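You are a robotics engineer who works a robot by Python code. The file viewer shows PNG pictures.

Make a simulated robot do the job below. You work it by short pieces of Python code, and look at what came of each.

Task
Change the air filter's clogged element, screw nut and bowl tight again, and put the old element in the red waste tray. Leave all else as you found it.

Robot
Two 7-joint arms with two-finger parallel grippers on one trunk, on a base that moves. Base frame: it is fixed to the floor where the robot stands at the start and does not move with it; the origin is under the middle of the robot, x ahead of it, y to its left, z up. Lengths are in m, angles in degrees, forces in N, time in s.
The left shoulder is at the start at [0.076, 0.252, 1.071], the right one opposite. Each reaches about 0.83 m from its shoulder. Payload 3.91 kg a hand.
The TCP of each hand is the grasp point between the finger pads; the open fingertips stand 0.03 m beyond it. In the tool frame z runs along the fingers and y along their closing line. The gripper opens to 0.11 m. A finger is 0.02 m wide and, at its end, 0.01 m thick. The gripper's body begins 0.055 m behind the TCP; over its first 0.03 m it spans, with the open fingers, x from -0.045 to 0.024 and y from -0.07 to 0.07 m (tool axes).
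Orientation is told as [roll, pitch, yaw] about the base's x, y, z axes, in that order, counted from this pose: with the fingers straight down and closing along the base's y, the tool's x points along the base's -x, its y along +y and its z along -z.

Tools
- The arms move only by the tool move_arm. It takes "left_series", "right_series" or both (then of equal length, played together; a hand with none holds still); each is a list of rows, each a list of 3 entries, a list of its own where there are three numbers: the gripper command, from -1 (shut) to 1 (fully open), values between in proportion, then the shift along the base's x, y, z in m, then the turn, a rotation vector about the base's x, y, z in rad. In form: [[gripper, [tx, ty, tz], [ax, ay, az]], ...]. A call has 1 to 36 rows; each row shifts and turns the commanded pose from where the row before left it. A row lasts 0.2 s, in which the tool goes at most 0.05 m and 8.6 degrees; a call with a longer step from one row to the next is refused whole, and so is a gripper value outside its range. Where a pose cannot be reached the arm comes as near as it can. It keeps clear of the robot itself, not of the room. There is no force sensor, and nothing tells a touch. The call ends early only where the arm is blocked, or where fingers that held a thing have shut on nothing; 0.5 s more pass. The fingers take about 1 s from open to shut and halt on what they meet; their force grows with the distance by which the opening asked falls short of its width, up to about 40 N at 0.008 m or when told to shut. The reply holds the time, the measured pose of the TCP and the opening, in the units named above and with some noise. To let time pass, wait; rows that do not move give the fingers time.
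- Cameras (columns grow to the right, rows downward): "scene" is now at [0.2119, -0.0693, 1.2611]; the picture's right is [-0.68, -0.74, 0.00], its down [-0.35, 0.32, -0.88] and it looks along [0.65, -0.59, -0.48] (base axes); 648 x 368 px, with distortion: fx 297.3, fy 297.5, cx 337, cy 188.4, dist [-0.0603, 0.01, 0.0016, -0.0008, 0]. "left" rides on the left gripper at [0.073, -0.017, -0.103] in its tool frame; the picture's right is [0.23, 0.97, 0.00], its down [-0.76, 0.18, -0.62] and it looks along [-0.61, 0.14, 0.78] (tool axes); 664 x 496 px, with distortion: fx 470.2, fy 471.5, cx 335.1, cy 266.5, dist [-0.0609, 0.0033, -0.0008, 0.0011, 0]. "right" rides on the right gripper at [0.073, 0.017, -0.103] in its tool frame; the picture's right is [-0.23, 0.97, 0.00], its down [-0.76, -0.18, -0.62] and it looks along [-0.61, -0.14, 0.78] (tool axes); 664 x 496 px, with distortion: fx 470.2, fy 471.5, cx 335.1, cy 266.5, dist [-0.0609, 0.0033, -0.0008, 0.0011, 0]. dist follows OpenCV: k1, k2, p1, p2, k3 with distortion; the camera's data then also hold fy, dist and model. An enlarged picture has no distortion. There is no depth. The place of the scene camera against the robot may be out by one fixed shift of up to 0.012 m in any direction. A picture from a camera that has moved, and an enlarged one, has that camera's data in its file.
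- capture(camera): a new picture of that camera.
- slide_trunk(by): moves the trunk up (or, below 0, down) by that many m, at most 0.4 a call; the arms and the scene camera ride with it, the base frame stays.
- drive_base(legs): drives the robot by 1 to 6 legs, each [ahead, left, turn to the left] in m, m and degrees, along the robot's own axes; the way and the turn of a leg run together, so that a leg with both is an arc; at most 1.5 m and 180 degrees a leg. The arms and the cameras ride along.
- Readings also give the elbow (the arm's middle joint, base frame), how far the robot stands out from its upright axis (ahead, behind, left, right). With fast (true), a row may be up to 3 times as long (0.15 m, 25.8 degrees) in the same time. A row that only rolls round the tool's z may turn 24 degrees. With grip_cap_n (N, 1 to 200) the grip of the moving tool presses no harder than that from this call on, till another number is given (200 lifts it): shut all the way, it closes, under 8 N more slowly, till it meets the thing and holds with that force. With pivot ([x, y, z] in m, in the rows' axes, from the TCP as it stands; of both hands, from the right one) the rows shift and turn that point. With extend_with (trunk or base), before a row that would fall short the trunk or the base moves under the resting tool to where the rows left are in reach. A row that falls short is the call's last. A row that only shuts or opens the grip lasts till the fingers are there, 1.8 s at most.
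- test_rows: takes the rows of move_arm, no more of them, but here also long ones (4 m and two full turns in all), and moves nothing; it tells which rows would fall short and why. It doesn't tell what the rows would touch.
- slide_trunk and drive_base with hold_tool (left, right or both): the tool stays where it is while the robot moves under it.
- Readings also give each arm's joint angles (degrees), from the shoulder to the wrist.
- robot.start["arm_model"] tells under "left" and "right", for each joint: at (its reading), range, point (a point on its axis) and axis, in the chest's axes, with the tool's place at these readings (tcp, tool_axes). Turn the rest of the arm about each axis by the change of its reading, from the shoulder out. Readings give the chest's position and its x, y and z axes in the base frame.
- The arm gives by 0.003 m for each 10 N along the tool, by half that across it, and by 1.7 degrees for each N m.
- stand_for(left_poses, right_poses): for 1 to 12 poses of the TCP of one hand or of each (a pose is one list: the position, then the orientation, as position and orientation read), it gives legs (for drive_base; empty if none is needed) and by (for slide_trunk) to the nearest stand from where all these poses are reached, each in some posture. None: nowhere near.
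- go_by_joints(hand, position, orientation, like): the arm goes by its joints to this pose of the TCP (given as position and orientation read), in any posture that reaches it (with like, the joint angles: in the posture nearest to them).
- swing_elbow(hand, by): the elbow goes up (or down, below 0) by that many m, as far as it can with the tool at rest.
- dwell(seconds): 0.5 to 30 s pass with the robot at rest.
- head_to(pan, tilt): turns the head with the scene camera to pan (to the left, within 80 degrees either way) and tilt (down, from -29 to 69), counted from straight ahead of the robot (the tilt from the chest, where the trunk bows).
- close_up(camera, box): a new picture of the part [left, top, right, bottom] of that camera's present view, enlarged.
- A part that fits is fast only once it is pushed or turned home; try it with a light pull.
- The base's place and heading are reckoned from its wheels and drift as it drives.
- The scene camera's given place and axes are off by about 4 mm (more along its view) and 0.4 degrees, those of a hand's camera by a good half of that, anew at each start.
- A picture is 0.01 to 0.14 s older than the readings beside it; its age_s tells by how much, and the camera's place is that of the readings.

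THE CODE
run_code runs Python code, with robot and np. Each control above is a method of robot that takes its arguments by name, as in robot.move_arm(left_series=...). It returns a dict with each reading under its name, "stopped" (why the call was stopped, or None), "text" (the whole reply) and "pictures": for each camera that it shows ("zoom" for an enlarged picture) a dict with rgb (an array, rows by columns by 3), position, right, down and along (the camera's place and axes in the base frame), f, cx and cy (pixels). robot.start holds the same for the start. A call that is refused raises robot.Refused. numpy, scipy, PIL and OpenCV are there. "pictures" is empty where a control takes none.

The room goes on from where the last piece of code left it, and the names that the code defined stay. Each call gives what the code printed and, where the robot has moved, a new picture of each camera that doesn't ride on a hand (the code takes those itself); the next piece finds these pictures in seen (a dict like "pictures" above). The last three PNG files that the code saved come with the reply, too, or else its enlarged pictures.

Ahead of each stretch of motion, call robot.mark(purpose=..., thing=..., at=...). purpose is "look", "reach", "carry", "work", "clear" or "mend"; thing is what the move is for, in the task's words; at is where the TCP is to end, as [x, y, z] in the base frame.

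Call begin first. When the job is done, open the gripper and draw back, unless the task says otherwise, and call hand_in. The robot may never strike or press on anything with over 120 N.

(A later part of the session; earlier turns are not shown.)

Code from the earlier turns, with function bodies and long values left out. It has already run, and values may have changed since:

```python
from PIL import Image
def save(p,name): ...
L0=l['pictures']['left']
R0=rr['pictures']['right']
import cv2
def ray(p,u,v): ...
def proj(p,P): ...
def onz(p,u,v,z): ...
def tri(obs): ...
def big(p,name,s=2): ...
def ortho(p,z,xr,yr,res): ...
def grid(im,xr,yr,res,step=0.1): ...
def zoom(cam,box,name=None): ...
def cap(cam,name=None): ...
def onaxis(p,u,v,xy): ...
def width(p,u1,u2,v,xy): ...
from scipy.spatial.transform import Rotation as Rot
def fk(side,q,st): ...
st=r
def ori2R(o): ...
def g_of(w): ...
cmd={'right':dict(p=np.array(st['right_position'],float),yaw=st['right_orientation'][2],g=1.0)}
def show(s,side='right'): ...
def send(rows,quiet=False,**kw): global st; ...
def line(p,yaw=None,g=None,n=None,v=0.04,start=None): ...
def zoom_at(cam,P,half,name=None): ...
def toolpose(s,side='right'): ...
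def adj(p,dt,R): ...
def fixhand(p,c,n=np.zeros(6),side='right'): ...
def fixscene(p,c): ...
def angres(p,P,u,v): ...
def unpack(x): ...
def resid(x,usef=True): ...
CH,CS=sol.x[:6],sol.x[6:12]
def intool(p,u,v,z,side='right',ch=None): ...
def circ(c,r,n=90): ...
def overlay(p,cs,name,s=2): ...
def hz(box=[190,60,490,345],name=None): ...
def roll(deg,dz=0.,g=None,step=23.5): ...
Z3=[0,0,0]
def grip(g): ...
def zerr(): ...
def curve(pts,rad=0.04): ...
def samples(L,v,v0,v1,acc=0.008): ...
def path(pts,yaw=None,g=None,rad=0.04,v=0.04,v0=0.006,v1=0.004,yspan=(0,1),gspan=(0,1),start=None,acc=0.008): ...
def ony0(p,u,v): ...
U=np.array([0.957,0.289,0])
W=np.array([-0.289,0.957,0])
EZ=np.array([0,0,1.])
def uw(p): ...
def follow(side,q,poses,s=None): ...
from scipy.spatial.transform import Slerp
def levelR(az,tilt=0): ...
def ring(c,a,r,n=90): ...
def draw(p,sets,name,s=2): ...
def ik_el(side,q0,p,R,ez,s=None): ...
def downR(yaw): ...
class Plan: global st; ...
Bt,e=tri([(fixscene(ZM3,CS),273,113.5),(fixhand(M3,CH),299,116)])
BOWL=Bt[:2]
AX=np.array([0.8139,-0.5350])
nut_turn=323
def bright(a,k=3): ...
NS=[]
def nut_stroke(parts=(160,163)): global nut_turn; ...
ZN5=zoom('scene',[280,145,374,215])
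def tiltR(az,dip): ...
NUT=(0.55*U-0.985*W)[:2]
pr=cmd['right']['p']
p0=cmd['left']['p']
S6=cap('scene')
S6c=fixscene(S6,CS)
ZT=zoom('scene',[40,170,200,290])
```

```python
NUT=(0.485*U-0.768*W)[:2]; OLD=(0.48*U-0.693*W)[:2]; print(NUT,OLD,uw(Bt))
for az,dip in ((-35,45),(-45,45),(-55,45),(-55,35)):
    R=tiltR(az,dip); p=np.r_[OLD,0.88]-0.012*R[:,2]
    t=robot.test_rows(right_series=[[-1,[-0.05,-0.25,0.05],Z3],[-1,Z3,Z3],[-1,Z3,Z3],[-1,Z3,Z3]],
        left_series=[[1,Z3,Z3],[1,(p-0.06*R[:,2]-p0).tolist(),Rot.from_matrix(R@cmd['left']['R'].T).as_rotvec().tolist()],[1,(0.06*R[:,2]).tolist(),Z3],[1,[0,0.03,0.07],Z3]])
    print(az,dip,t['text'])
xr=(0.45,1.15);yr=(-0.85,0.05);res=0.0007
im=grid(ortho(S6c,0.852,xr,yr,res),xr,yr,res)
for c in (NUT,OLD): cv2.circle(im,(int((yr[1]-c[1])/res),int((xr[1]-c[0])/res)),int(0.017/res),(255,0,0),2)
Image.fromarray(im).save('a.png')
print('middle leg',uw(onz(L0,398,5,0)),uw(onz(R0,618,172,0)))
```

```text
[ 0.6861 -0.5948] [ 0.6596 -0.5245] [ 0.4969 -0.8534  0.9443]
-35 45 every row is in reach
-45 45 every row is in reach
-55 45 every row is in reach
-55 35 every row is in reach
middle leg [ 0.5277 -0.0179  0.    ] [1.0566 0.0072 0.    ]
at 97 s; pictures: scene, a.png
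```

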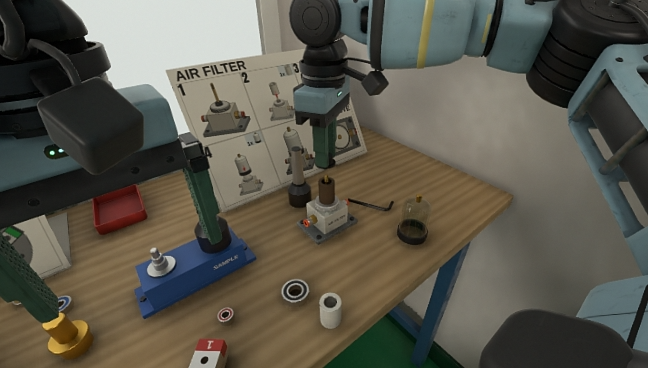

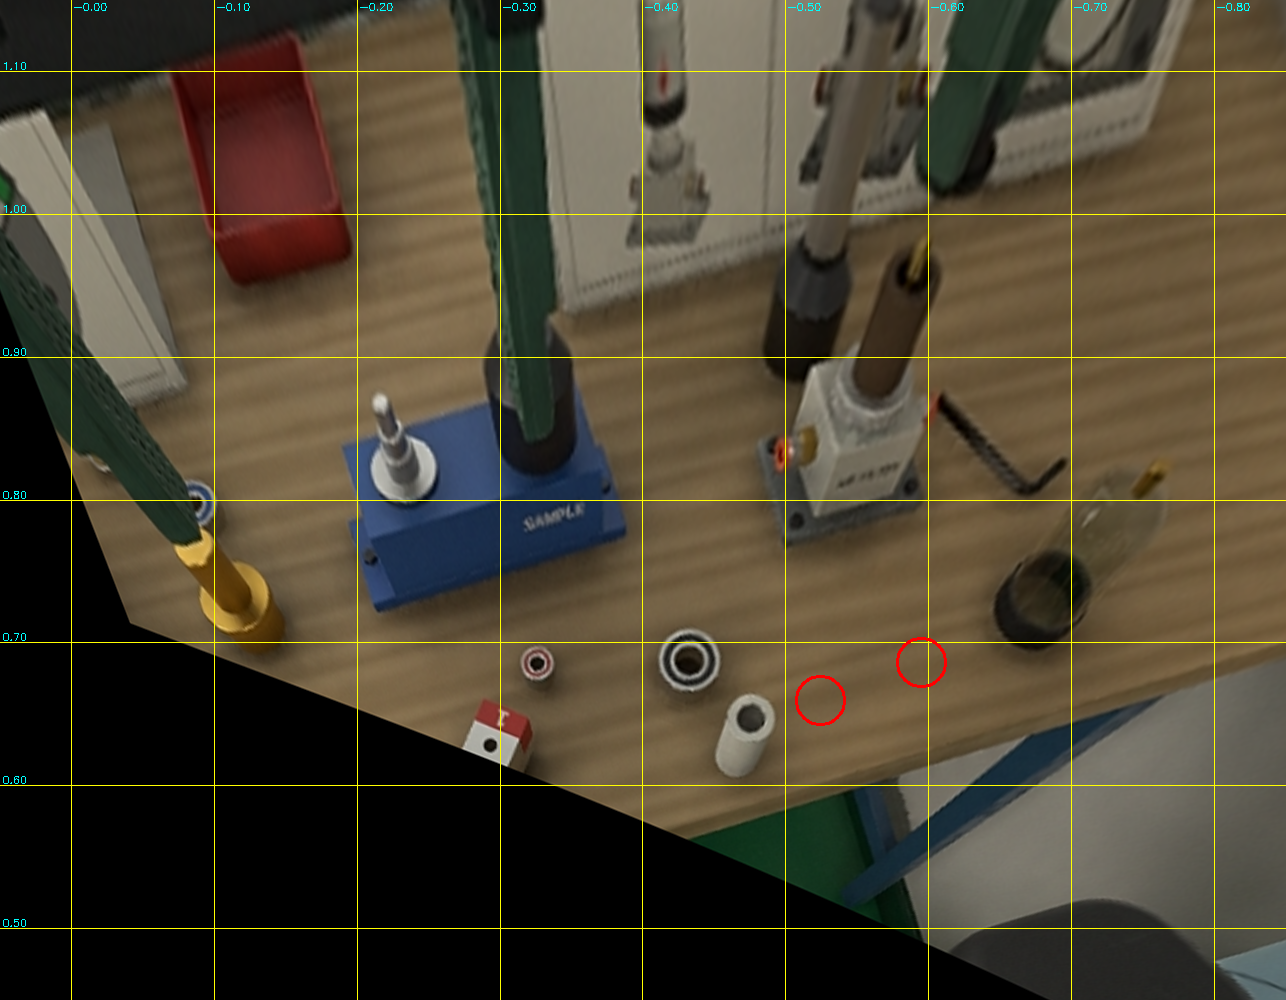

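```python
robot.mark(purpose='carry',thing='nut',at=[float(NUT[0]),float(NUT[1]),0.887])
Plan().path([np.r_[NUT,1.0],np.r_[NUT,0.891]],yaw=107,rad=0.06,yspan=(0,0.8)).go()
z1=zerr()
if z1<1.5:
    Plan().line(np.r_[NUT,0.8855],n=2).go()
    if zerr()<0.7: Plan().line(np.r_[NUT,0.884],n=1).go()
N6=hz([220,90,470,290],'b.png'); u,v=proj(S6c,np.r_[NUT,0.87])[0]; ZN6=zoom('scene',[u-50,v-30,u+50,v+30],'c.png')
```

```text
t 99.3 stop None p [0.6858, -0.5944, 0.8906] o [0.3, 0.2, 106.9] w 0.0248 q [-30.0, 110.8, 58.8, 121.4, 96.1, -81.5, -41.0]
   cmd [ 0.6861 -0.5948  0.891 ] 107.0 err mm [-0.297  0.411 -0.4  ] rot err [-0.28  0.23 -0.1 ] elbow [ 0.2627 -0.979   1.126 ]
t 99.9 stop None p [0.6851, -0.5929, 0.8869] o [0.2, 0.2, 106.8] w 0.0248 q [-30.4, 111.0, 58.4, 121.5, 95.6, -80.8, -40.7]
   cmd [ 0.6861 -0.5948  0.8855] 107.0 err mm [-0.997  1.911  1.4  ] rot err [-0.25  0.13 -0.2 ] elbow [ 0.2653 -0.9744  1.123 ]
at 100 s; pictures: scene, b.png, c.png
```

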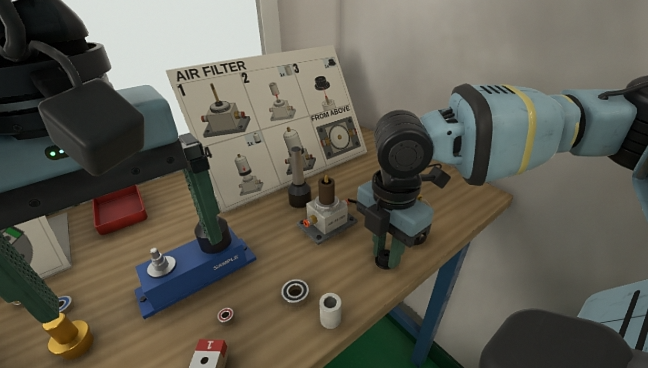

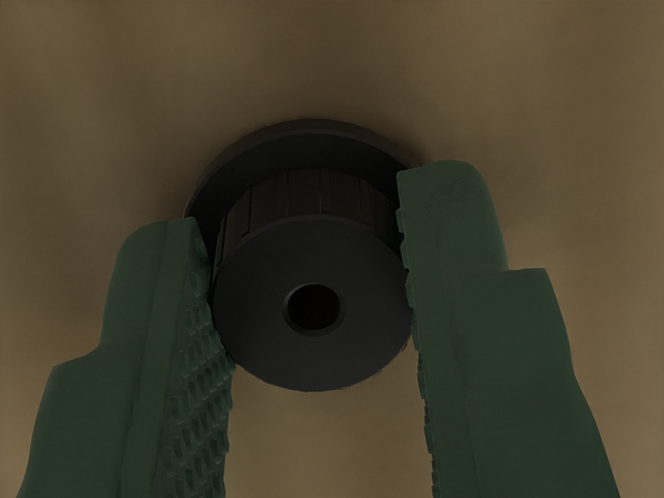

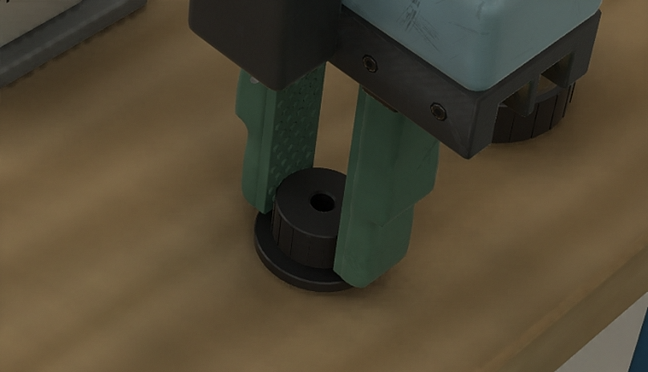

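```python
NUT_POSE=dict(cmd['right'])
robot.mark(purpose='reach',thing='clogged element',at=[0.8139,-0.535,0.955])
P=Plan().grip(-0.05).path([np.r_[NUT,1.0],np.r_[AX,1.025],np.r_[AX,0.955]],rad=[0.06,0.02])
assert all(r_[0]>-0.06 for r_ in P.rows)
P.go()
E0=hz([190,60,490,345]); overlay(fixhand(E0,CH),[(np.r_[AX,0.9515],0.015),(np.r_[AX,0.9515],0.0085),(np.r_[AX,0.9653],0.002),(np.r_[st['right_position'][:2],0.9515],0.001)],'b.png')
ZE0=zoom('scene',[280,160,374,214],'c.png')
```

```text
t 103.3 stop None p [0.8142, -0.5341, 0.9563] o [0.3, 0.0, 107.2] w 0.0526 q [-33.2, 132.7, 65.2, 87.4, 107.0, -85.4, -54.7]
   cmd [ 0.8139 -0.535   0.955 ] 107.0 err mm [0.3 0.9 1.3] rot err [-0.09  0.29  0.2 ] elbow [ 0.3601 -0.9014  1.1629]
at 103 s; pictures: scene, b.png, c.png
```

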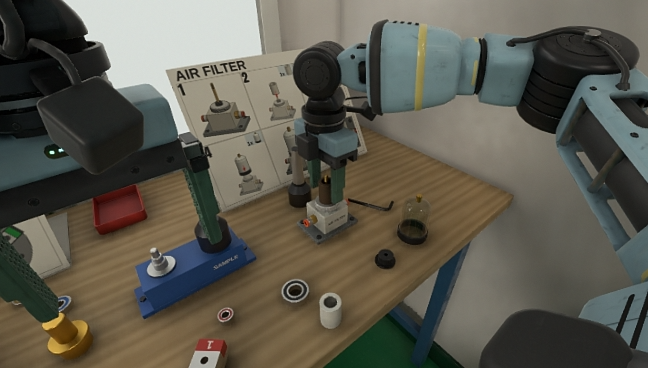

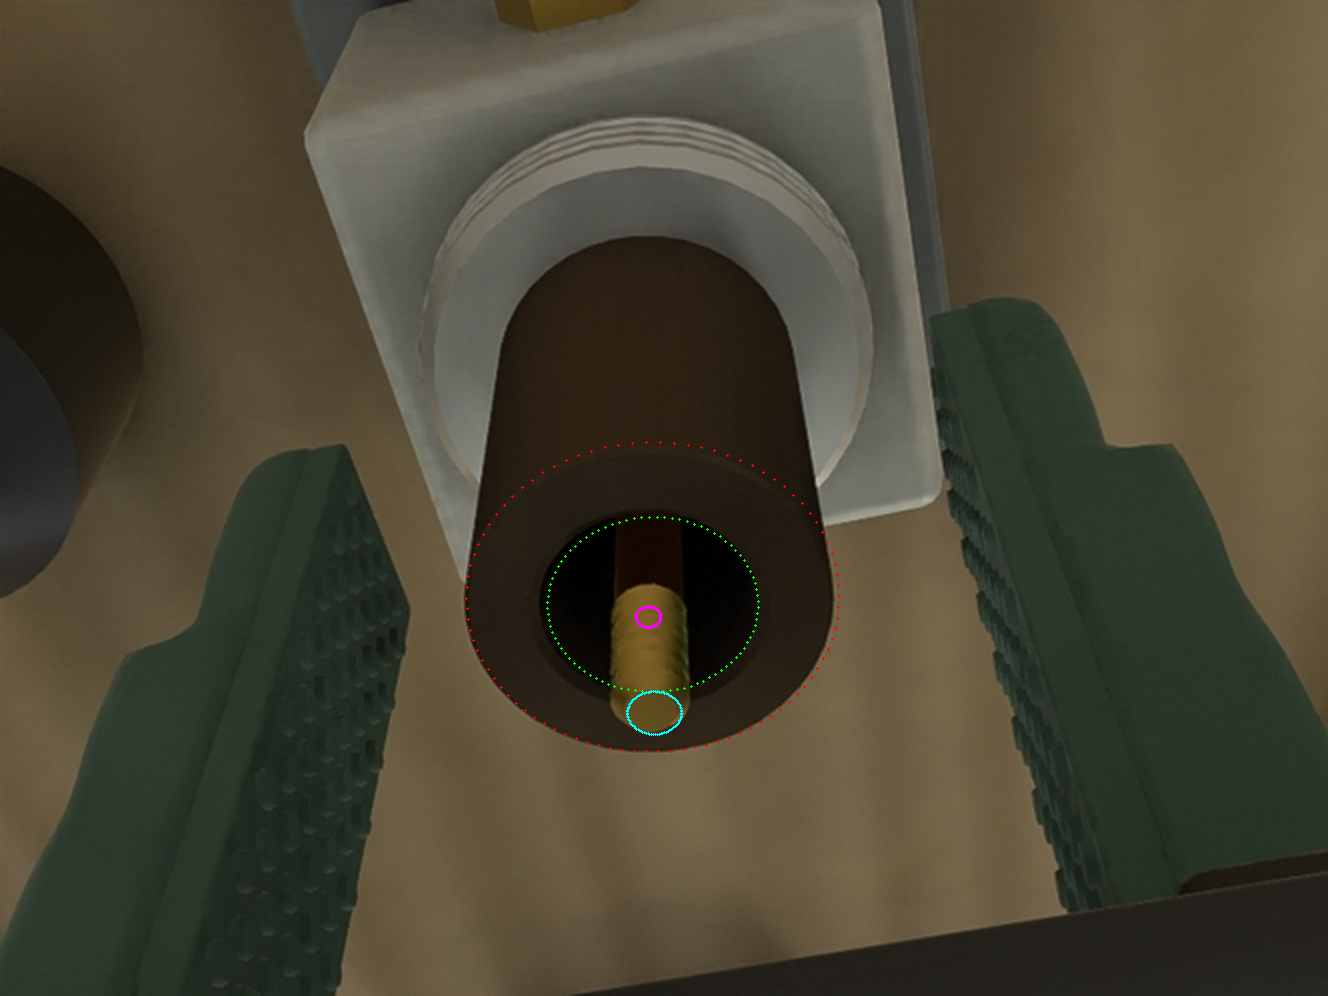

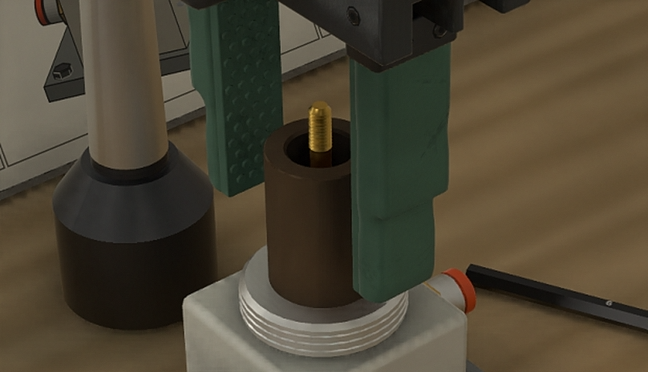

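```python
Plan().grip(-1).go(grip_cap_n=25)
E1=hz([190,60,490,345],'a.png'); EL_SEAT=dict(st)
robot.mark(purpose='carry',thing='clogged element',at=[float(OLD[0]),float(OLD[1]),0.896])
Plan().path([np.r_[AX,1.025]],v=0.02,v0=0.003,acc=0.004).go()
E2=hz([190,0,490,345],'b.png')
ZE2=zoom('scene',[270,140,390,225]); big(ZE2,'c.png')
```

```text
t 104.7 stop None p [0.8141, -0.5341, 0.9563] o [0.3, 0.0, 107.2] w 0.0291 q [-33.2, 132.7, 65.2, 87.4, 107.0, -85.4, -54.7]
   cmd [ 0.8139 -0.535   0.955 ] 107.0 err mm [0.2 0.9 1.3] rot err [-0.09  0.29  0.2 ] elbow [ 0.3546 -0.9007  1.1616]
t 106.5 stop None p [0.812, -0.5345, 1.0257] o [0.3, 0.0, 107.2] w 0.0291 q [-27.1, 134.6, 66.7, 83.1, 111.2, -92.7, -56.7]
   cmd [ 0.8139 -0.535   1.025 ] 107.0 err mm [-1.9  0.5  0.7] rot err [-0.09  0.29  0.2 ] elbow [ 0.3525 -0.8922  1.189 ]
at 106 s; pictures: scene, a.png, b.png, c.png
```

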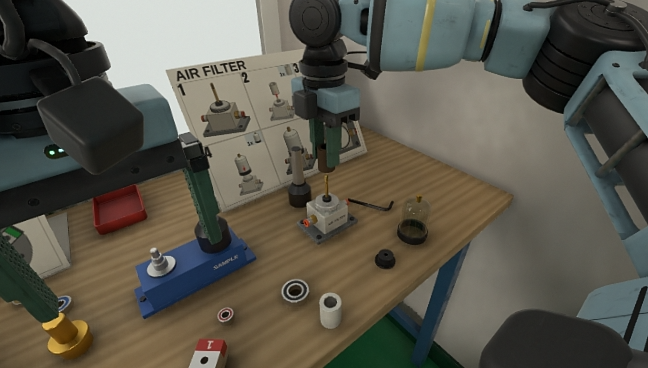

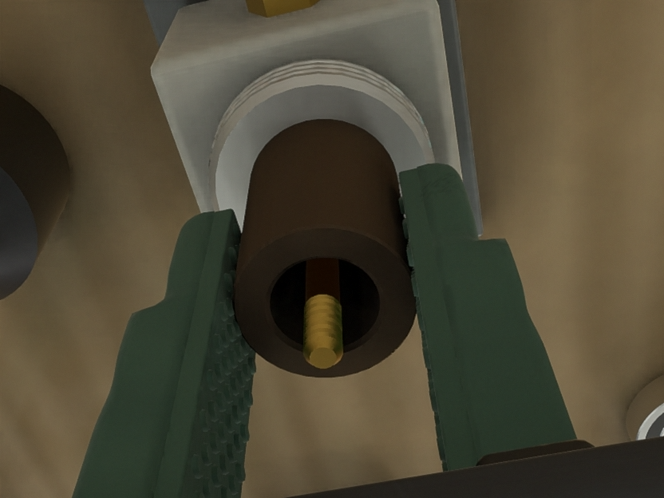

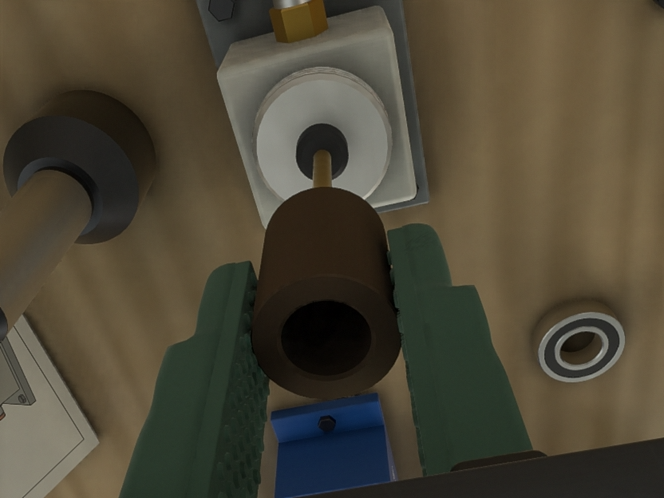

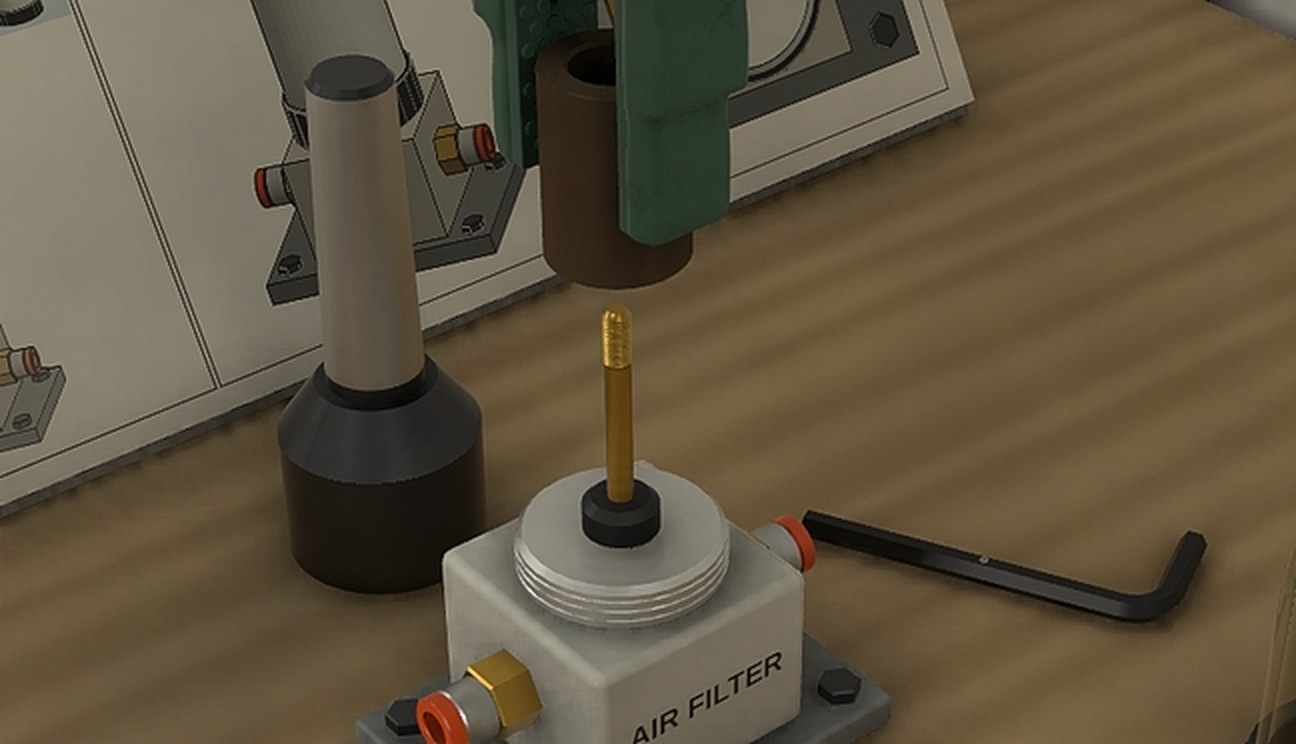

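```python
Plan().path([np.r_[OLD,1.005],np.r_[OLD,0.8955]],rad=0.06,v1=0.002,acc=0.006).go()
if zerr()<0.5: Plan().line(np.r_[OLD,0.894],n=1).go()
E3=cap('right','b.png'); E3['st']=dict(st)
u,v=proj(S6c,np.r_[OLD,0.87])[0]; ZE3=zoom('scene',[u-75,v-35,u+45,v+50]); big(ZE3,'c.png')
NEW=np.array([0.6212,-0.4652])
print(robot.test_rows(right_series=[[0,[0,0,0.05],Z3],[0,np.r_[NEW-OLD,0].tolist(),Z3],[0,[0,0,-0.05],Z3],[0,[0,0,0.1],Z3]])['text'])
```

```text
t 109.2 stop None p [0.66, -0.5225, 0.8954] o [0.3, 0.0, 107.2] w 0.0291 q [-32.9, 121.4, 62.5, 125.0, 97.9, -78.5, -27.9]
   cmd [ 0.6596 -0.5245  0.8955] 107.0 err mm [ 0.363  1.981 -0.1  ] rot err [-0.09  0.29  0.2 ] elbow [ 0.3145 -0.9461  1.1437]
t 109.5 stop None p [0.66, -0.5225, 0.8954] o [0.3, 0.0, 107.2] w 0.0291 q [-32.8, 121.4, 62.5, 125.1, 97.9, -78.5, -27.9]
   cmd [ 0.6596 -0.5245  0.894 ] 107.0 err mm [0.363 1.981 1.4  ] rot err [-0.09  0.29  0.2 ] elbow [ 0.3145 -0.9461  1.1437]
every row is in reach
at 110 s; pictures: scene, b.png, c.png
```

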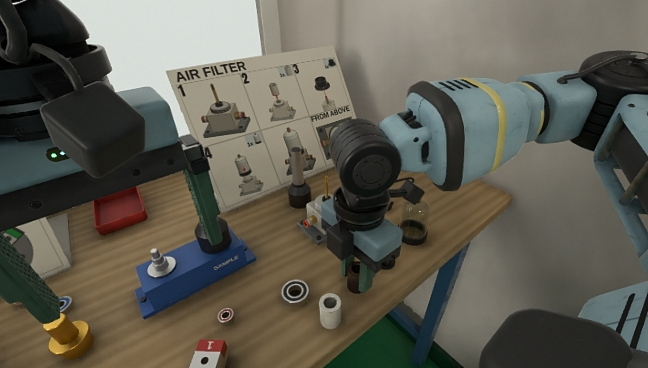

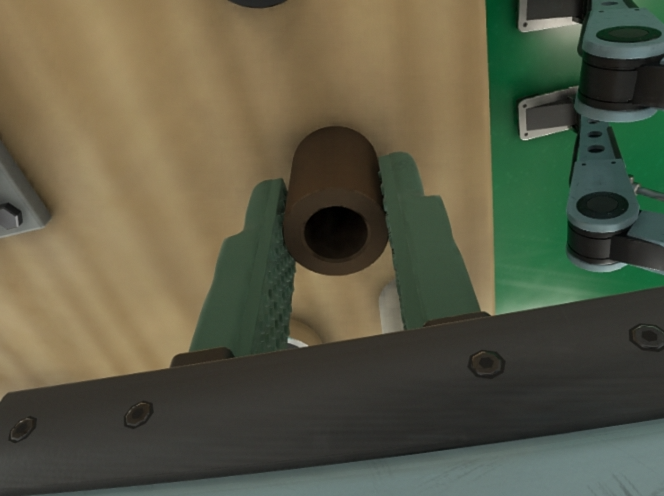

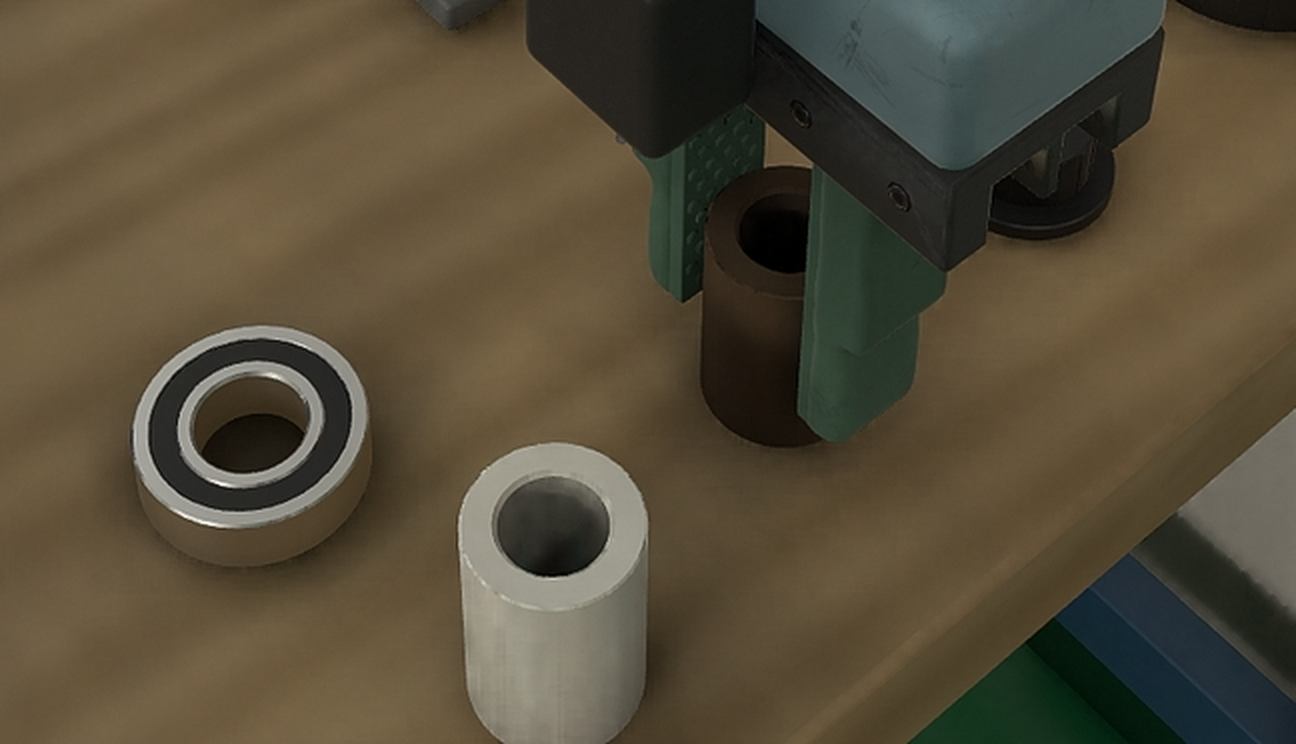

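```python
OLD=np.array(st['right_position'][:2])
print(onz(fixscene(ZE3,CS),553/2,524/2,0.8915))
robot.mark(purpose='reach',thing='new element',at=[0.6212,-0.4652,0.896])
P=Plan().grip(-0.05).path([np.r_[cmd['right']['p'][:2],0.948],np.r_[NEW,0.948],np.r_[NEW,0.928]],rad=[0.02,0.015])
assert all(r_[0]>-0.06 for r_ in P.rows)
P.go()
E4=hz([190,60,490,345]); overlay(fixhand(E4,CH),[(np.r_[NEW,0.8915],0.0147),(np.r_[NEW,0.8915],0.009),(np.r_[st['right_position'][:2],0.8915],0.001)],'b.png')
```

```text
[ 0.6216 -0.4662  0.8915]
t 111.9 stop None p [0.6208, -0.4641, 0.9293] o [0.3, 0.1, 107.2] w 0.0527 q [-29.5, 131.7, 66.3, 127.7, 104.3, -77.9, -16.6]
   cmd [ 0.6212 -0.4652  0.928 ] 107.0 err mm [-0.4  1.1  1.3] rot err [-0.18  0.26  0.2 ] elbow [ 0.3461 -0.9033  1.1787]
at 112 s; pictures: scene, b.png
```

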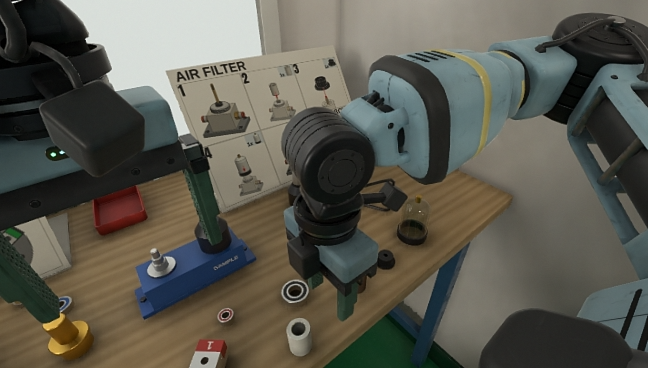

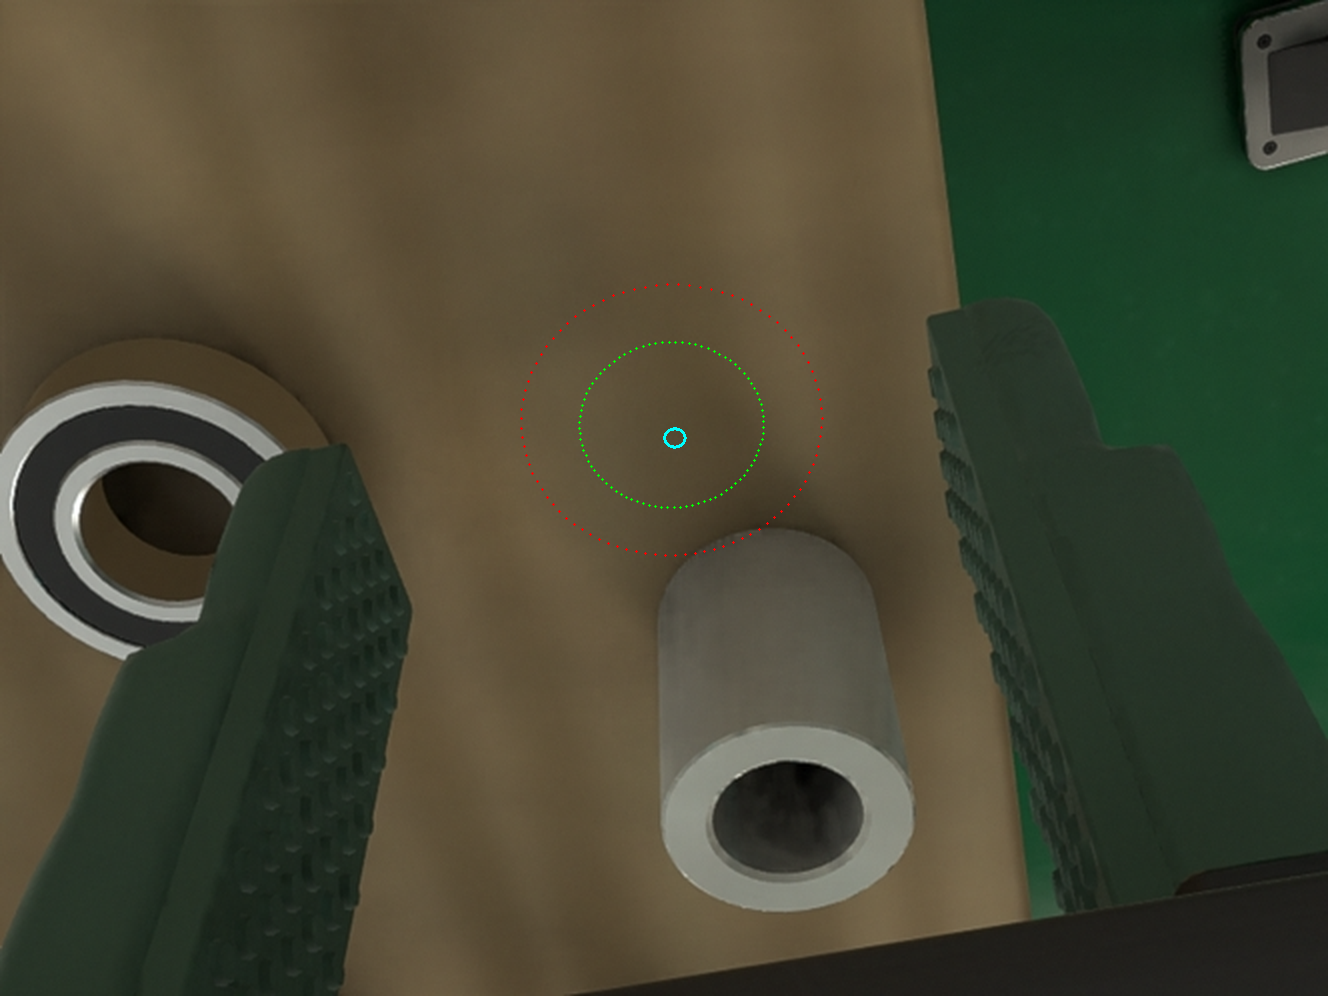

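```python
for r_ in P.rows: print(round(r_[0],2),np.round(r_[1],4))
E5=cap('right'); E5['st']=dict(st); big(E5,'a.png')
ZE5=zoom('scene',[260,245,410,368]); big(ZE5,'b.png')
print(intool(E4,788/2,818/2,0.8915), st['text'])
```

```text
-0.05 [0 0 0]
-0.05 [0.   0.   0.01]
-0.05 [0.    0.    0.018]
-0.05 [-0.0043  0.0066  0.0233]
-0.05 [-0.0165  0.0254  0.0028]
-0.05 [-0.013   0.02   -0.0006]
-0.05 [-0.0047  0.0072 -0.0114]
-0.05 [ 0.     0.    -0.008]
(array([ 0.6035, -0.4152,  0.8915]), array([-0.0519,  0.0018,  0.0377])) t: 111.9
left_position: [0.5982, -0.2938, 1.0923]
left_orientation: [0.1, 0.0, 16.7]
left_grip_width: 0.1101
left_joint angles: [133.5, 3.9, -66.8, 88.5, -77.8, 113.8, -90.4]
left_elbow: [0.4849, -0.0347, 1.1509]
right_position: [0.6208, -0.4641, 0.9293]
right_orientation: [0.3, 0.1, 107.2]
right_grip_width: 0.0527
right_joint angles: [-29.5, 131.7, 66.3, 127.7, 104.3, -77.9, -16.6]
right_elbow: [0.5926, -0.7649, 1.1787]
right joints allow a turn about the tool's z of: [200.0, -150.0]
trunk travel left (down, up): [-0.334, 0.18]
robot x, y, heading: [0.1768, -0.3915, 16.9]
stands out: [0.487, 0.309, 0.32, 0.556]
chest position: [0.232, -0.3722, 1.083]
chest axes: [[0.8151, 0.2452, -0.5249], [-0.288, 0.9576, 0.0], [0.5027, 0.1511, 0.8512]]
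head pan, tilt: [-39.9, 34.9]
at 112 s; pictures: a.png, b.png
```

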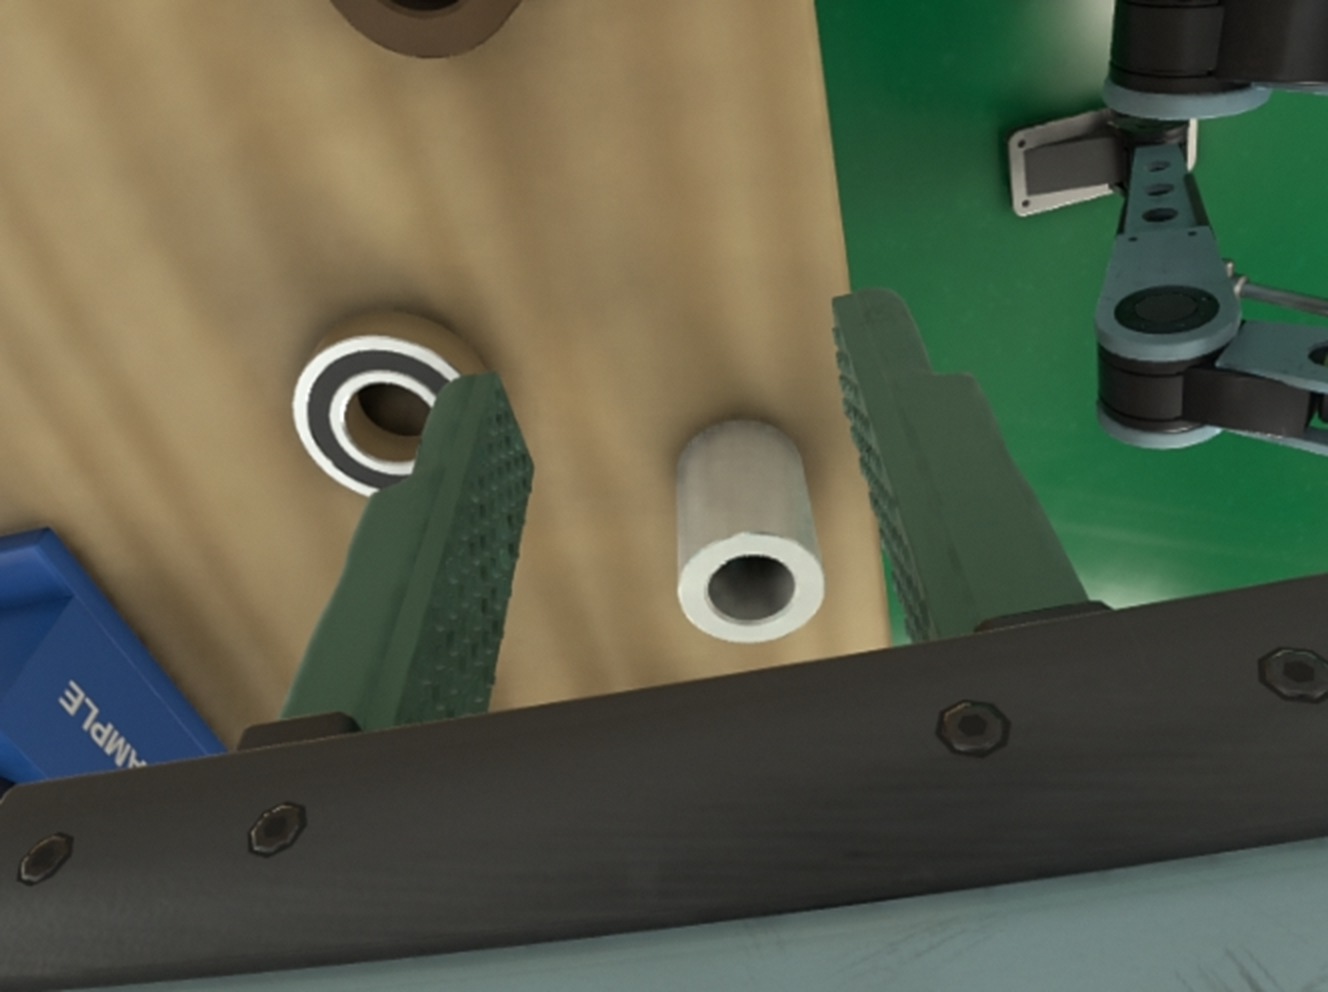

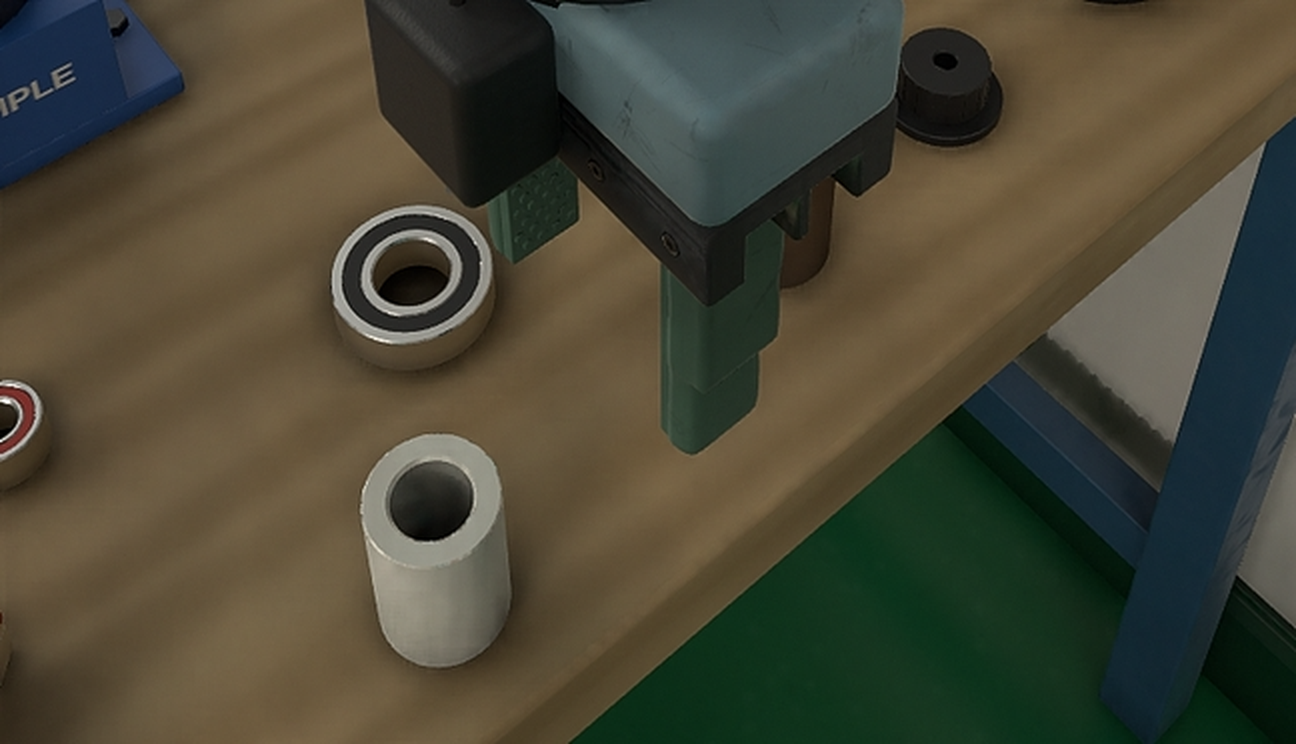

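```python
print(onz(fixscene(ZE5,CS),431/2,498/2,0.8915))
NEW=np.array([0.6037,-0.4160])
robot.mark(purpose='reach',thing='new element',at=[0.6037,-0.416,0.896])
PL=Plan('left').path([cmd['left']['p']+0.10*W-0.01*EZ],v0=0.015)
P=Plan().path([np.r_[NEW,0.945],np.r_[NEW,0.93]],rad=0.012,v0=0.004,acc=0.005)
t=robot.test_rows(right_series=P.rows+[[P.c['g'],Z3,Z3]]*max(0,len(PL.rows)-len(P.rows)),left_series=PL.rows+[[1,Z3,Z3]]*max(0,len(P.rows)-len(PL.rows))); print(t['text'])
if 'every row' in t['text']:
    P.go(PL)
    E4=hz([190,60,490,345]); overlay(fixhand(E4,CH),[(np.r_[NEW,0.8915],0.0147),(np.r_[NEW,0.8915],0.009),(np.r_[st['right_position'][:2],0.8915],0.001)],'b.png')
```

```text
[ 0.602  -0.4155  0.8915]
every row is in reach
t 113.5 stop None p [0.6036, -0.4142, 0.931] o [0.2, 0.0, 107.2] w 0.0527 q [-30.5, 141.4, 68.5, 125.6, 106.1, -75.4, -9.7]
   cmd [ 0.6037 -0.416   0.93  ] 107.0 err mm [-0.1  1.8  1. ] rot err [-0.06  0.19  0.2 ] elbow [ 0.3799 -0.8603  1.1926]
t 113.5 stop None p [0.5694, -0.1978, 1.082] o [0.1, 0.0, 16.7] w 0.1101 q [144.3, 24.1, -81.8, 102.5, -65.6, 101.7, -97.6]
   cmd [ 0.5696 -0.1981  1.0817] 16.8 err mm [-0.2  0.3  0.3] rot err [ 0.1   0.03 -0.1 ] elbow [ 0.4207 -0.0627  1.1995]
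at 114 s; pictures: scene, b.png
```

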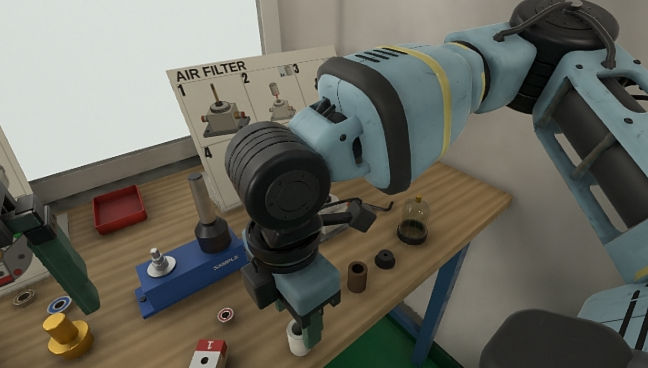

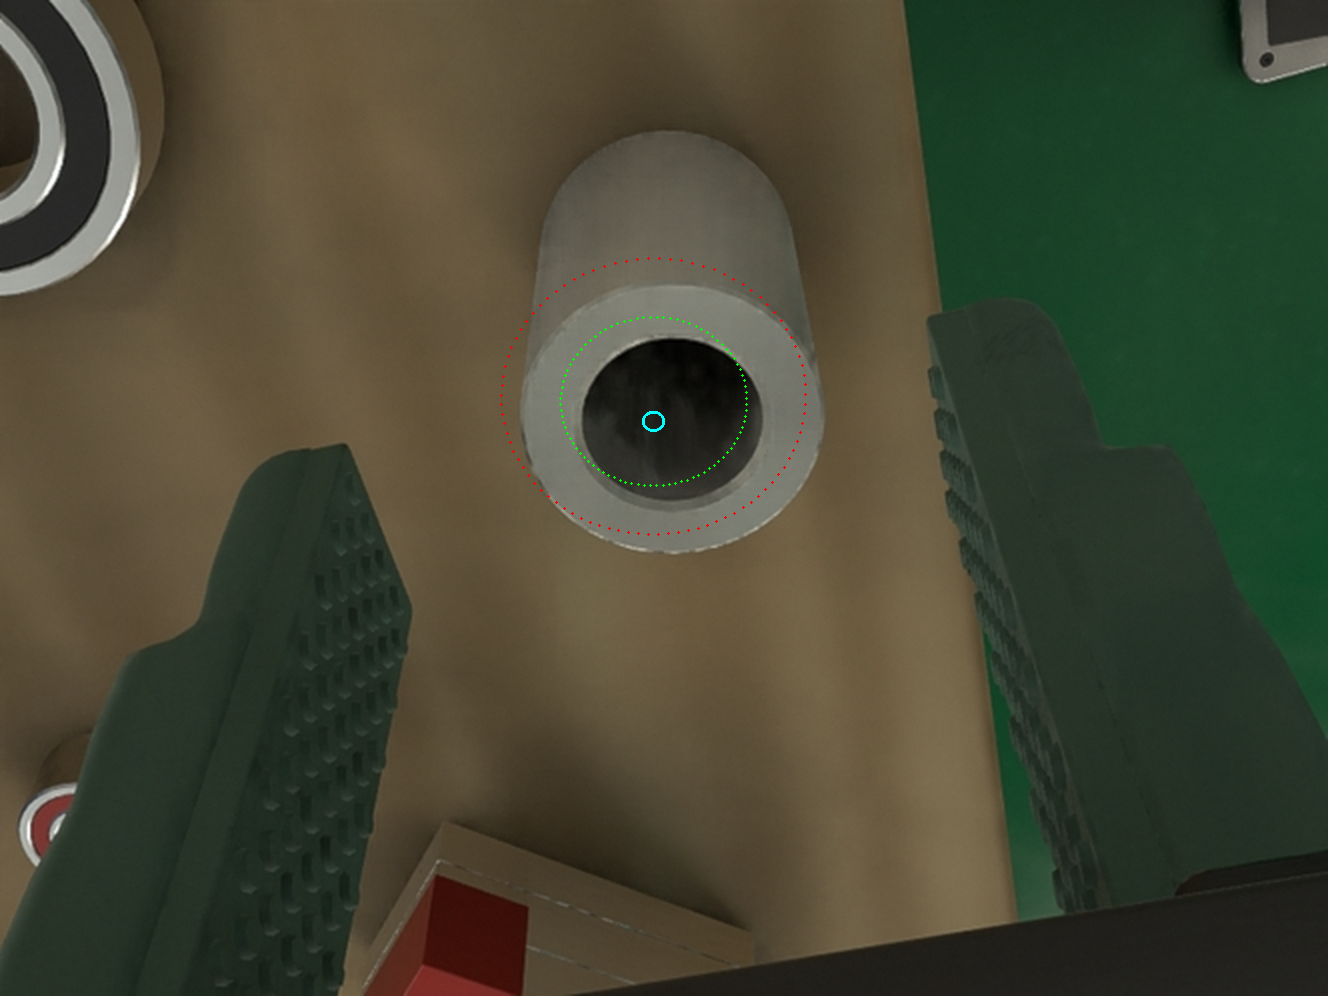

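```python
Pn,off=intool(E4,672/2,421/2,0.8908); print(Pn,off)
d=Pn-np.array(st['right_position']); tgt=cmd['right']['p']+np.r_[d[:2],0]; tgt[2]=0.8948
Plan().path([tgt],g=-0.2).grip(-1).go()
E6=hz([190,60,490,345]); 
Image.fromarray(np.hstack([bright(E1['rgb'][80:420,180:470],2.2),E6['rgb'][80:420,180:470]])).resize((1160,680)).save('a.png')
```

```text
[ 0.6017 -0.4139  0.8908] [-0.0008  0.0016  0.0402]
t 115.6 stop None p [0.602, -0.4142, 0.8966] o [0.3, 0.1, 107.2] w 0.0287 q [-33.4, 142.2, 65.2, 126.7, 101.1, -71.7, -7.6]
   cmd [ 0.6018 -0.4157  0.8948] 107.0 err mm [0.185  1.5151 1.8   ] rot err [-0.18  0.26  0.2 ] elbow [ 0.3888 -0.8574  1.1771]
at 116 s; pictures: scene, a.png
```

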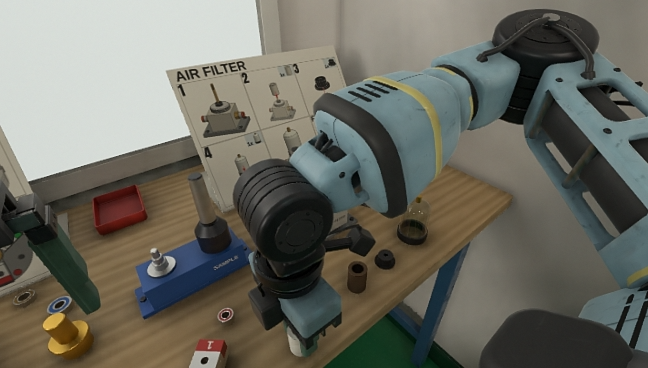

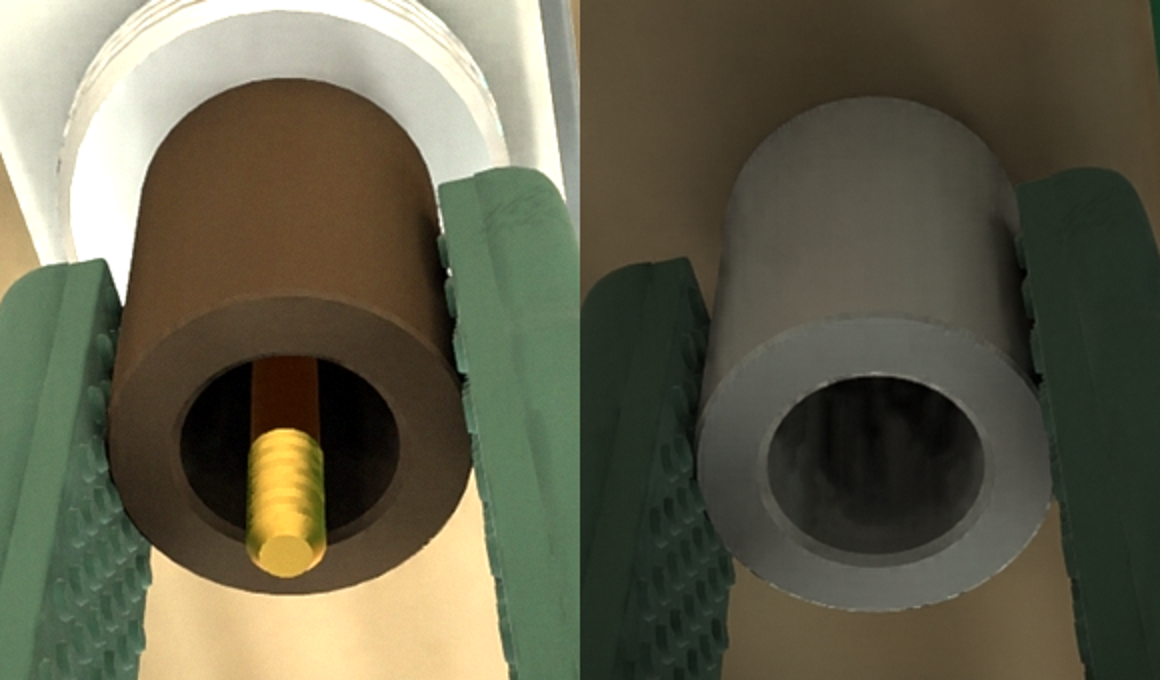

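```python
TG=AX+np.array([0.0007,-0.0022])
robot.mark(purpose='carry',thing='new element',at=[float(TG[0]),float(TG[1]),0.957])
p0=cmd['right']['p']
Plan().path([np.r_[p0[:2],0.99],np.r_[TG-0.04*(TG-p0[:2])/np.linalg.norm(TG-p0[:2]),1.042],np.r_[TG,1.042],np.r_[TG,1.02]],rad=[0.06,0.02,0.015],acc=0.006).go()
E7=hz([190,0,490,345],'a.png'); ZE7=zoom('scene',[270,140,390,225],'c.png')
e=np.array(st['right_position'])-cmd['right']['p']
if np.linalg.norm(e[:2])<0.003 and st['right_grip_width']>0.026:
    Plan().path([np.r_[TG,0.9705]],v=0.015,acc=0.004).go()
    E8=hz([190,60,490,345]); Image.fromarray(np.hstack([bright(E1['rgb'][20:420,180:470],2.2),E8['rgb'][20:420,180:470]])).resize((1160,800)).save('b.png')
    ZE8=zoom('scene',[280,160,374,214],'c.png')
```

```text
t 118.9 stop None p [0.8142, -0.5369, 1.0216] o [0.3, 0.1, 107.2] w 0.0287 q [-28.1, 133.8, 67.6, 83.5, 110.2, -92.9, -56.7]
   cmd [ 0.8146 -0.5372  1.02  ] 107.0 err mm [-0.4  0.3  1.6] rot err [-0.18  0.26  0.2 ] elbow [ 0.3553 -0.8947  1.1867]
t 120.3 stop None p [0.8146, -0.5367, 0.9698] o [0.2, 0.1, 107.1] w 0.0287 q [-33.3, 132.4, 67.4, 86.6, 106.7, -87.7, -55.0]
   cmd [ 0.8146 -0.5372  0.9705] 107.0 err mm [ 0.   0.5 -0.7] rot err [-0.15  0.16  0.1 ] elbow [ 0.3572 -0.9014  1.1634]
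at 120 s; pictures: scene, a.png, b.png, c.png
```

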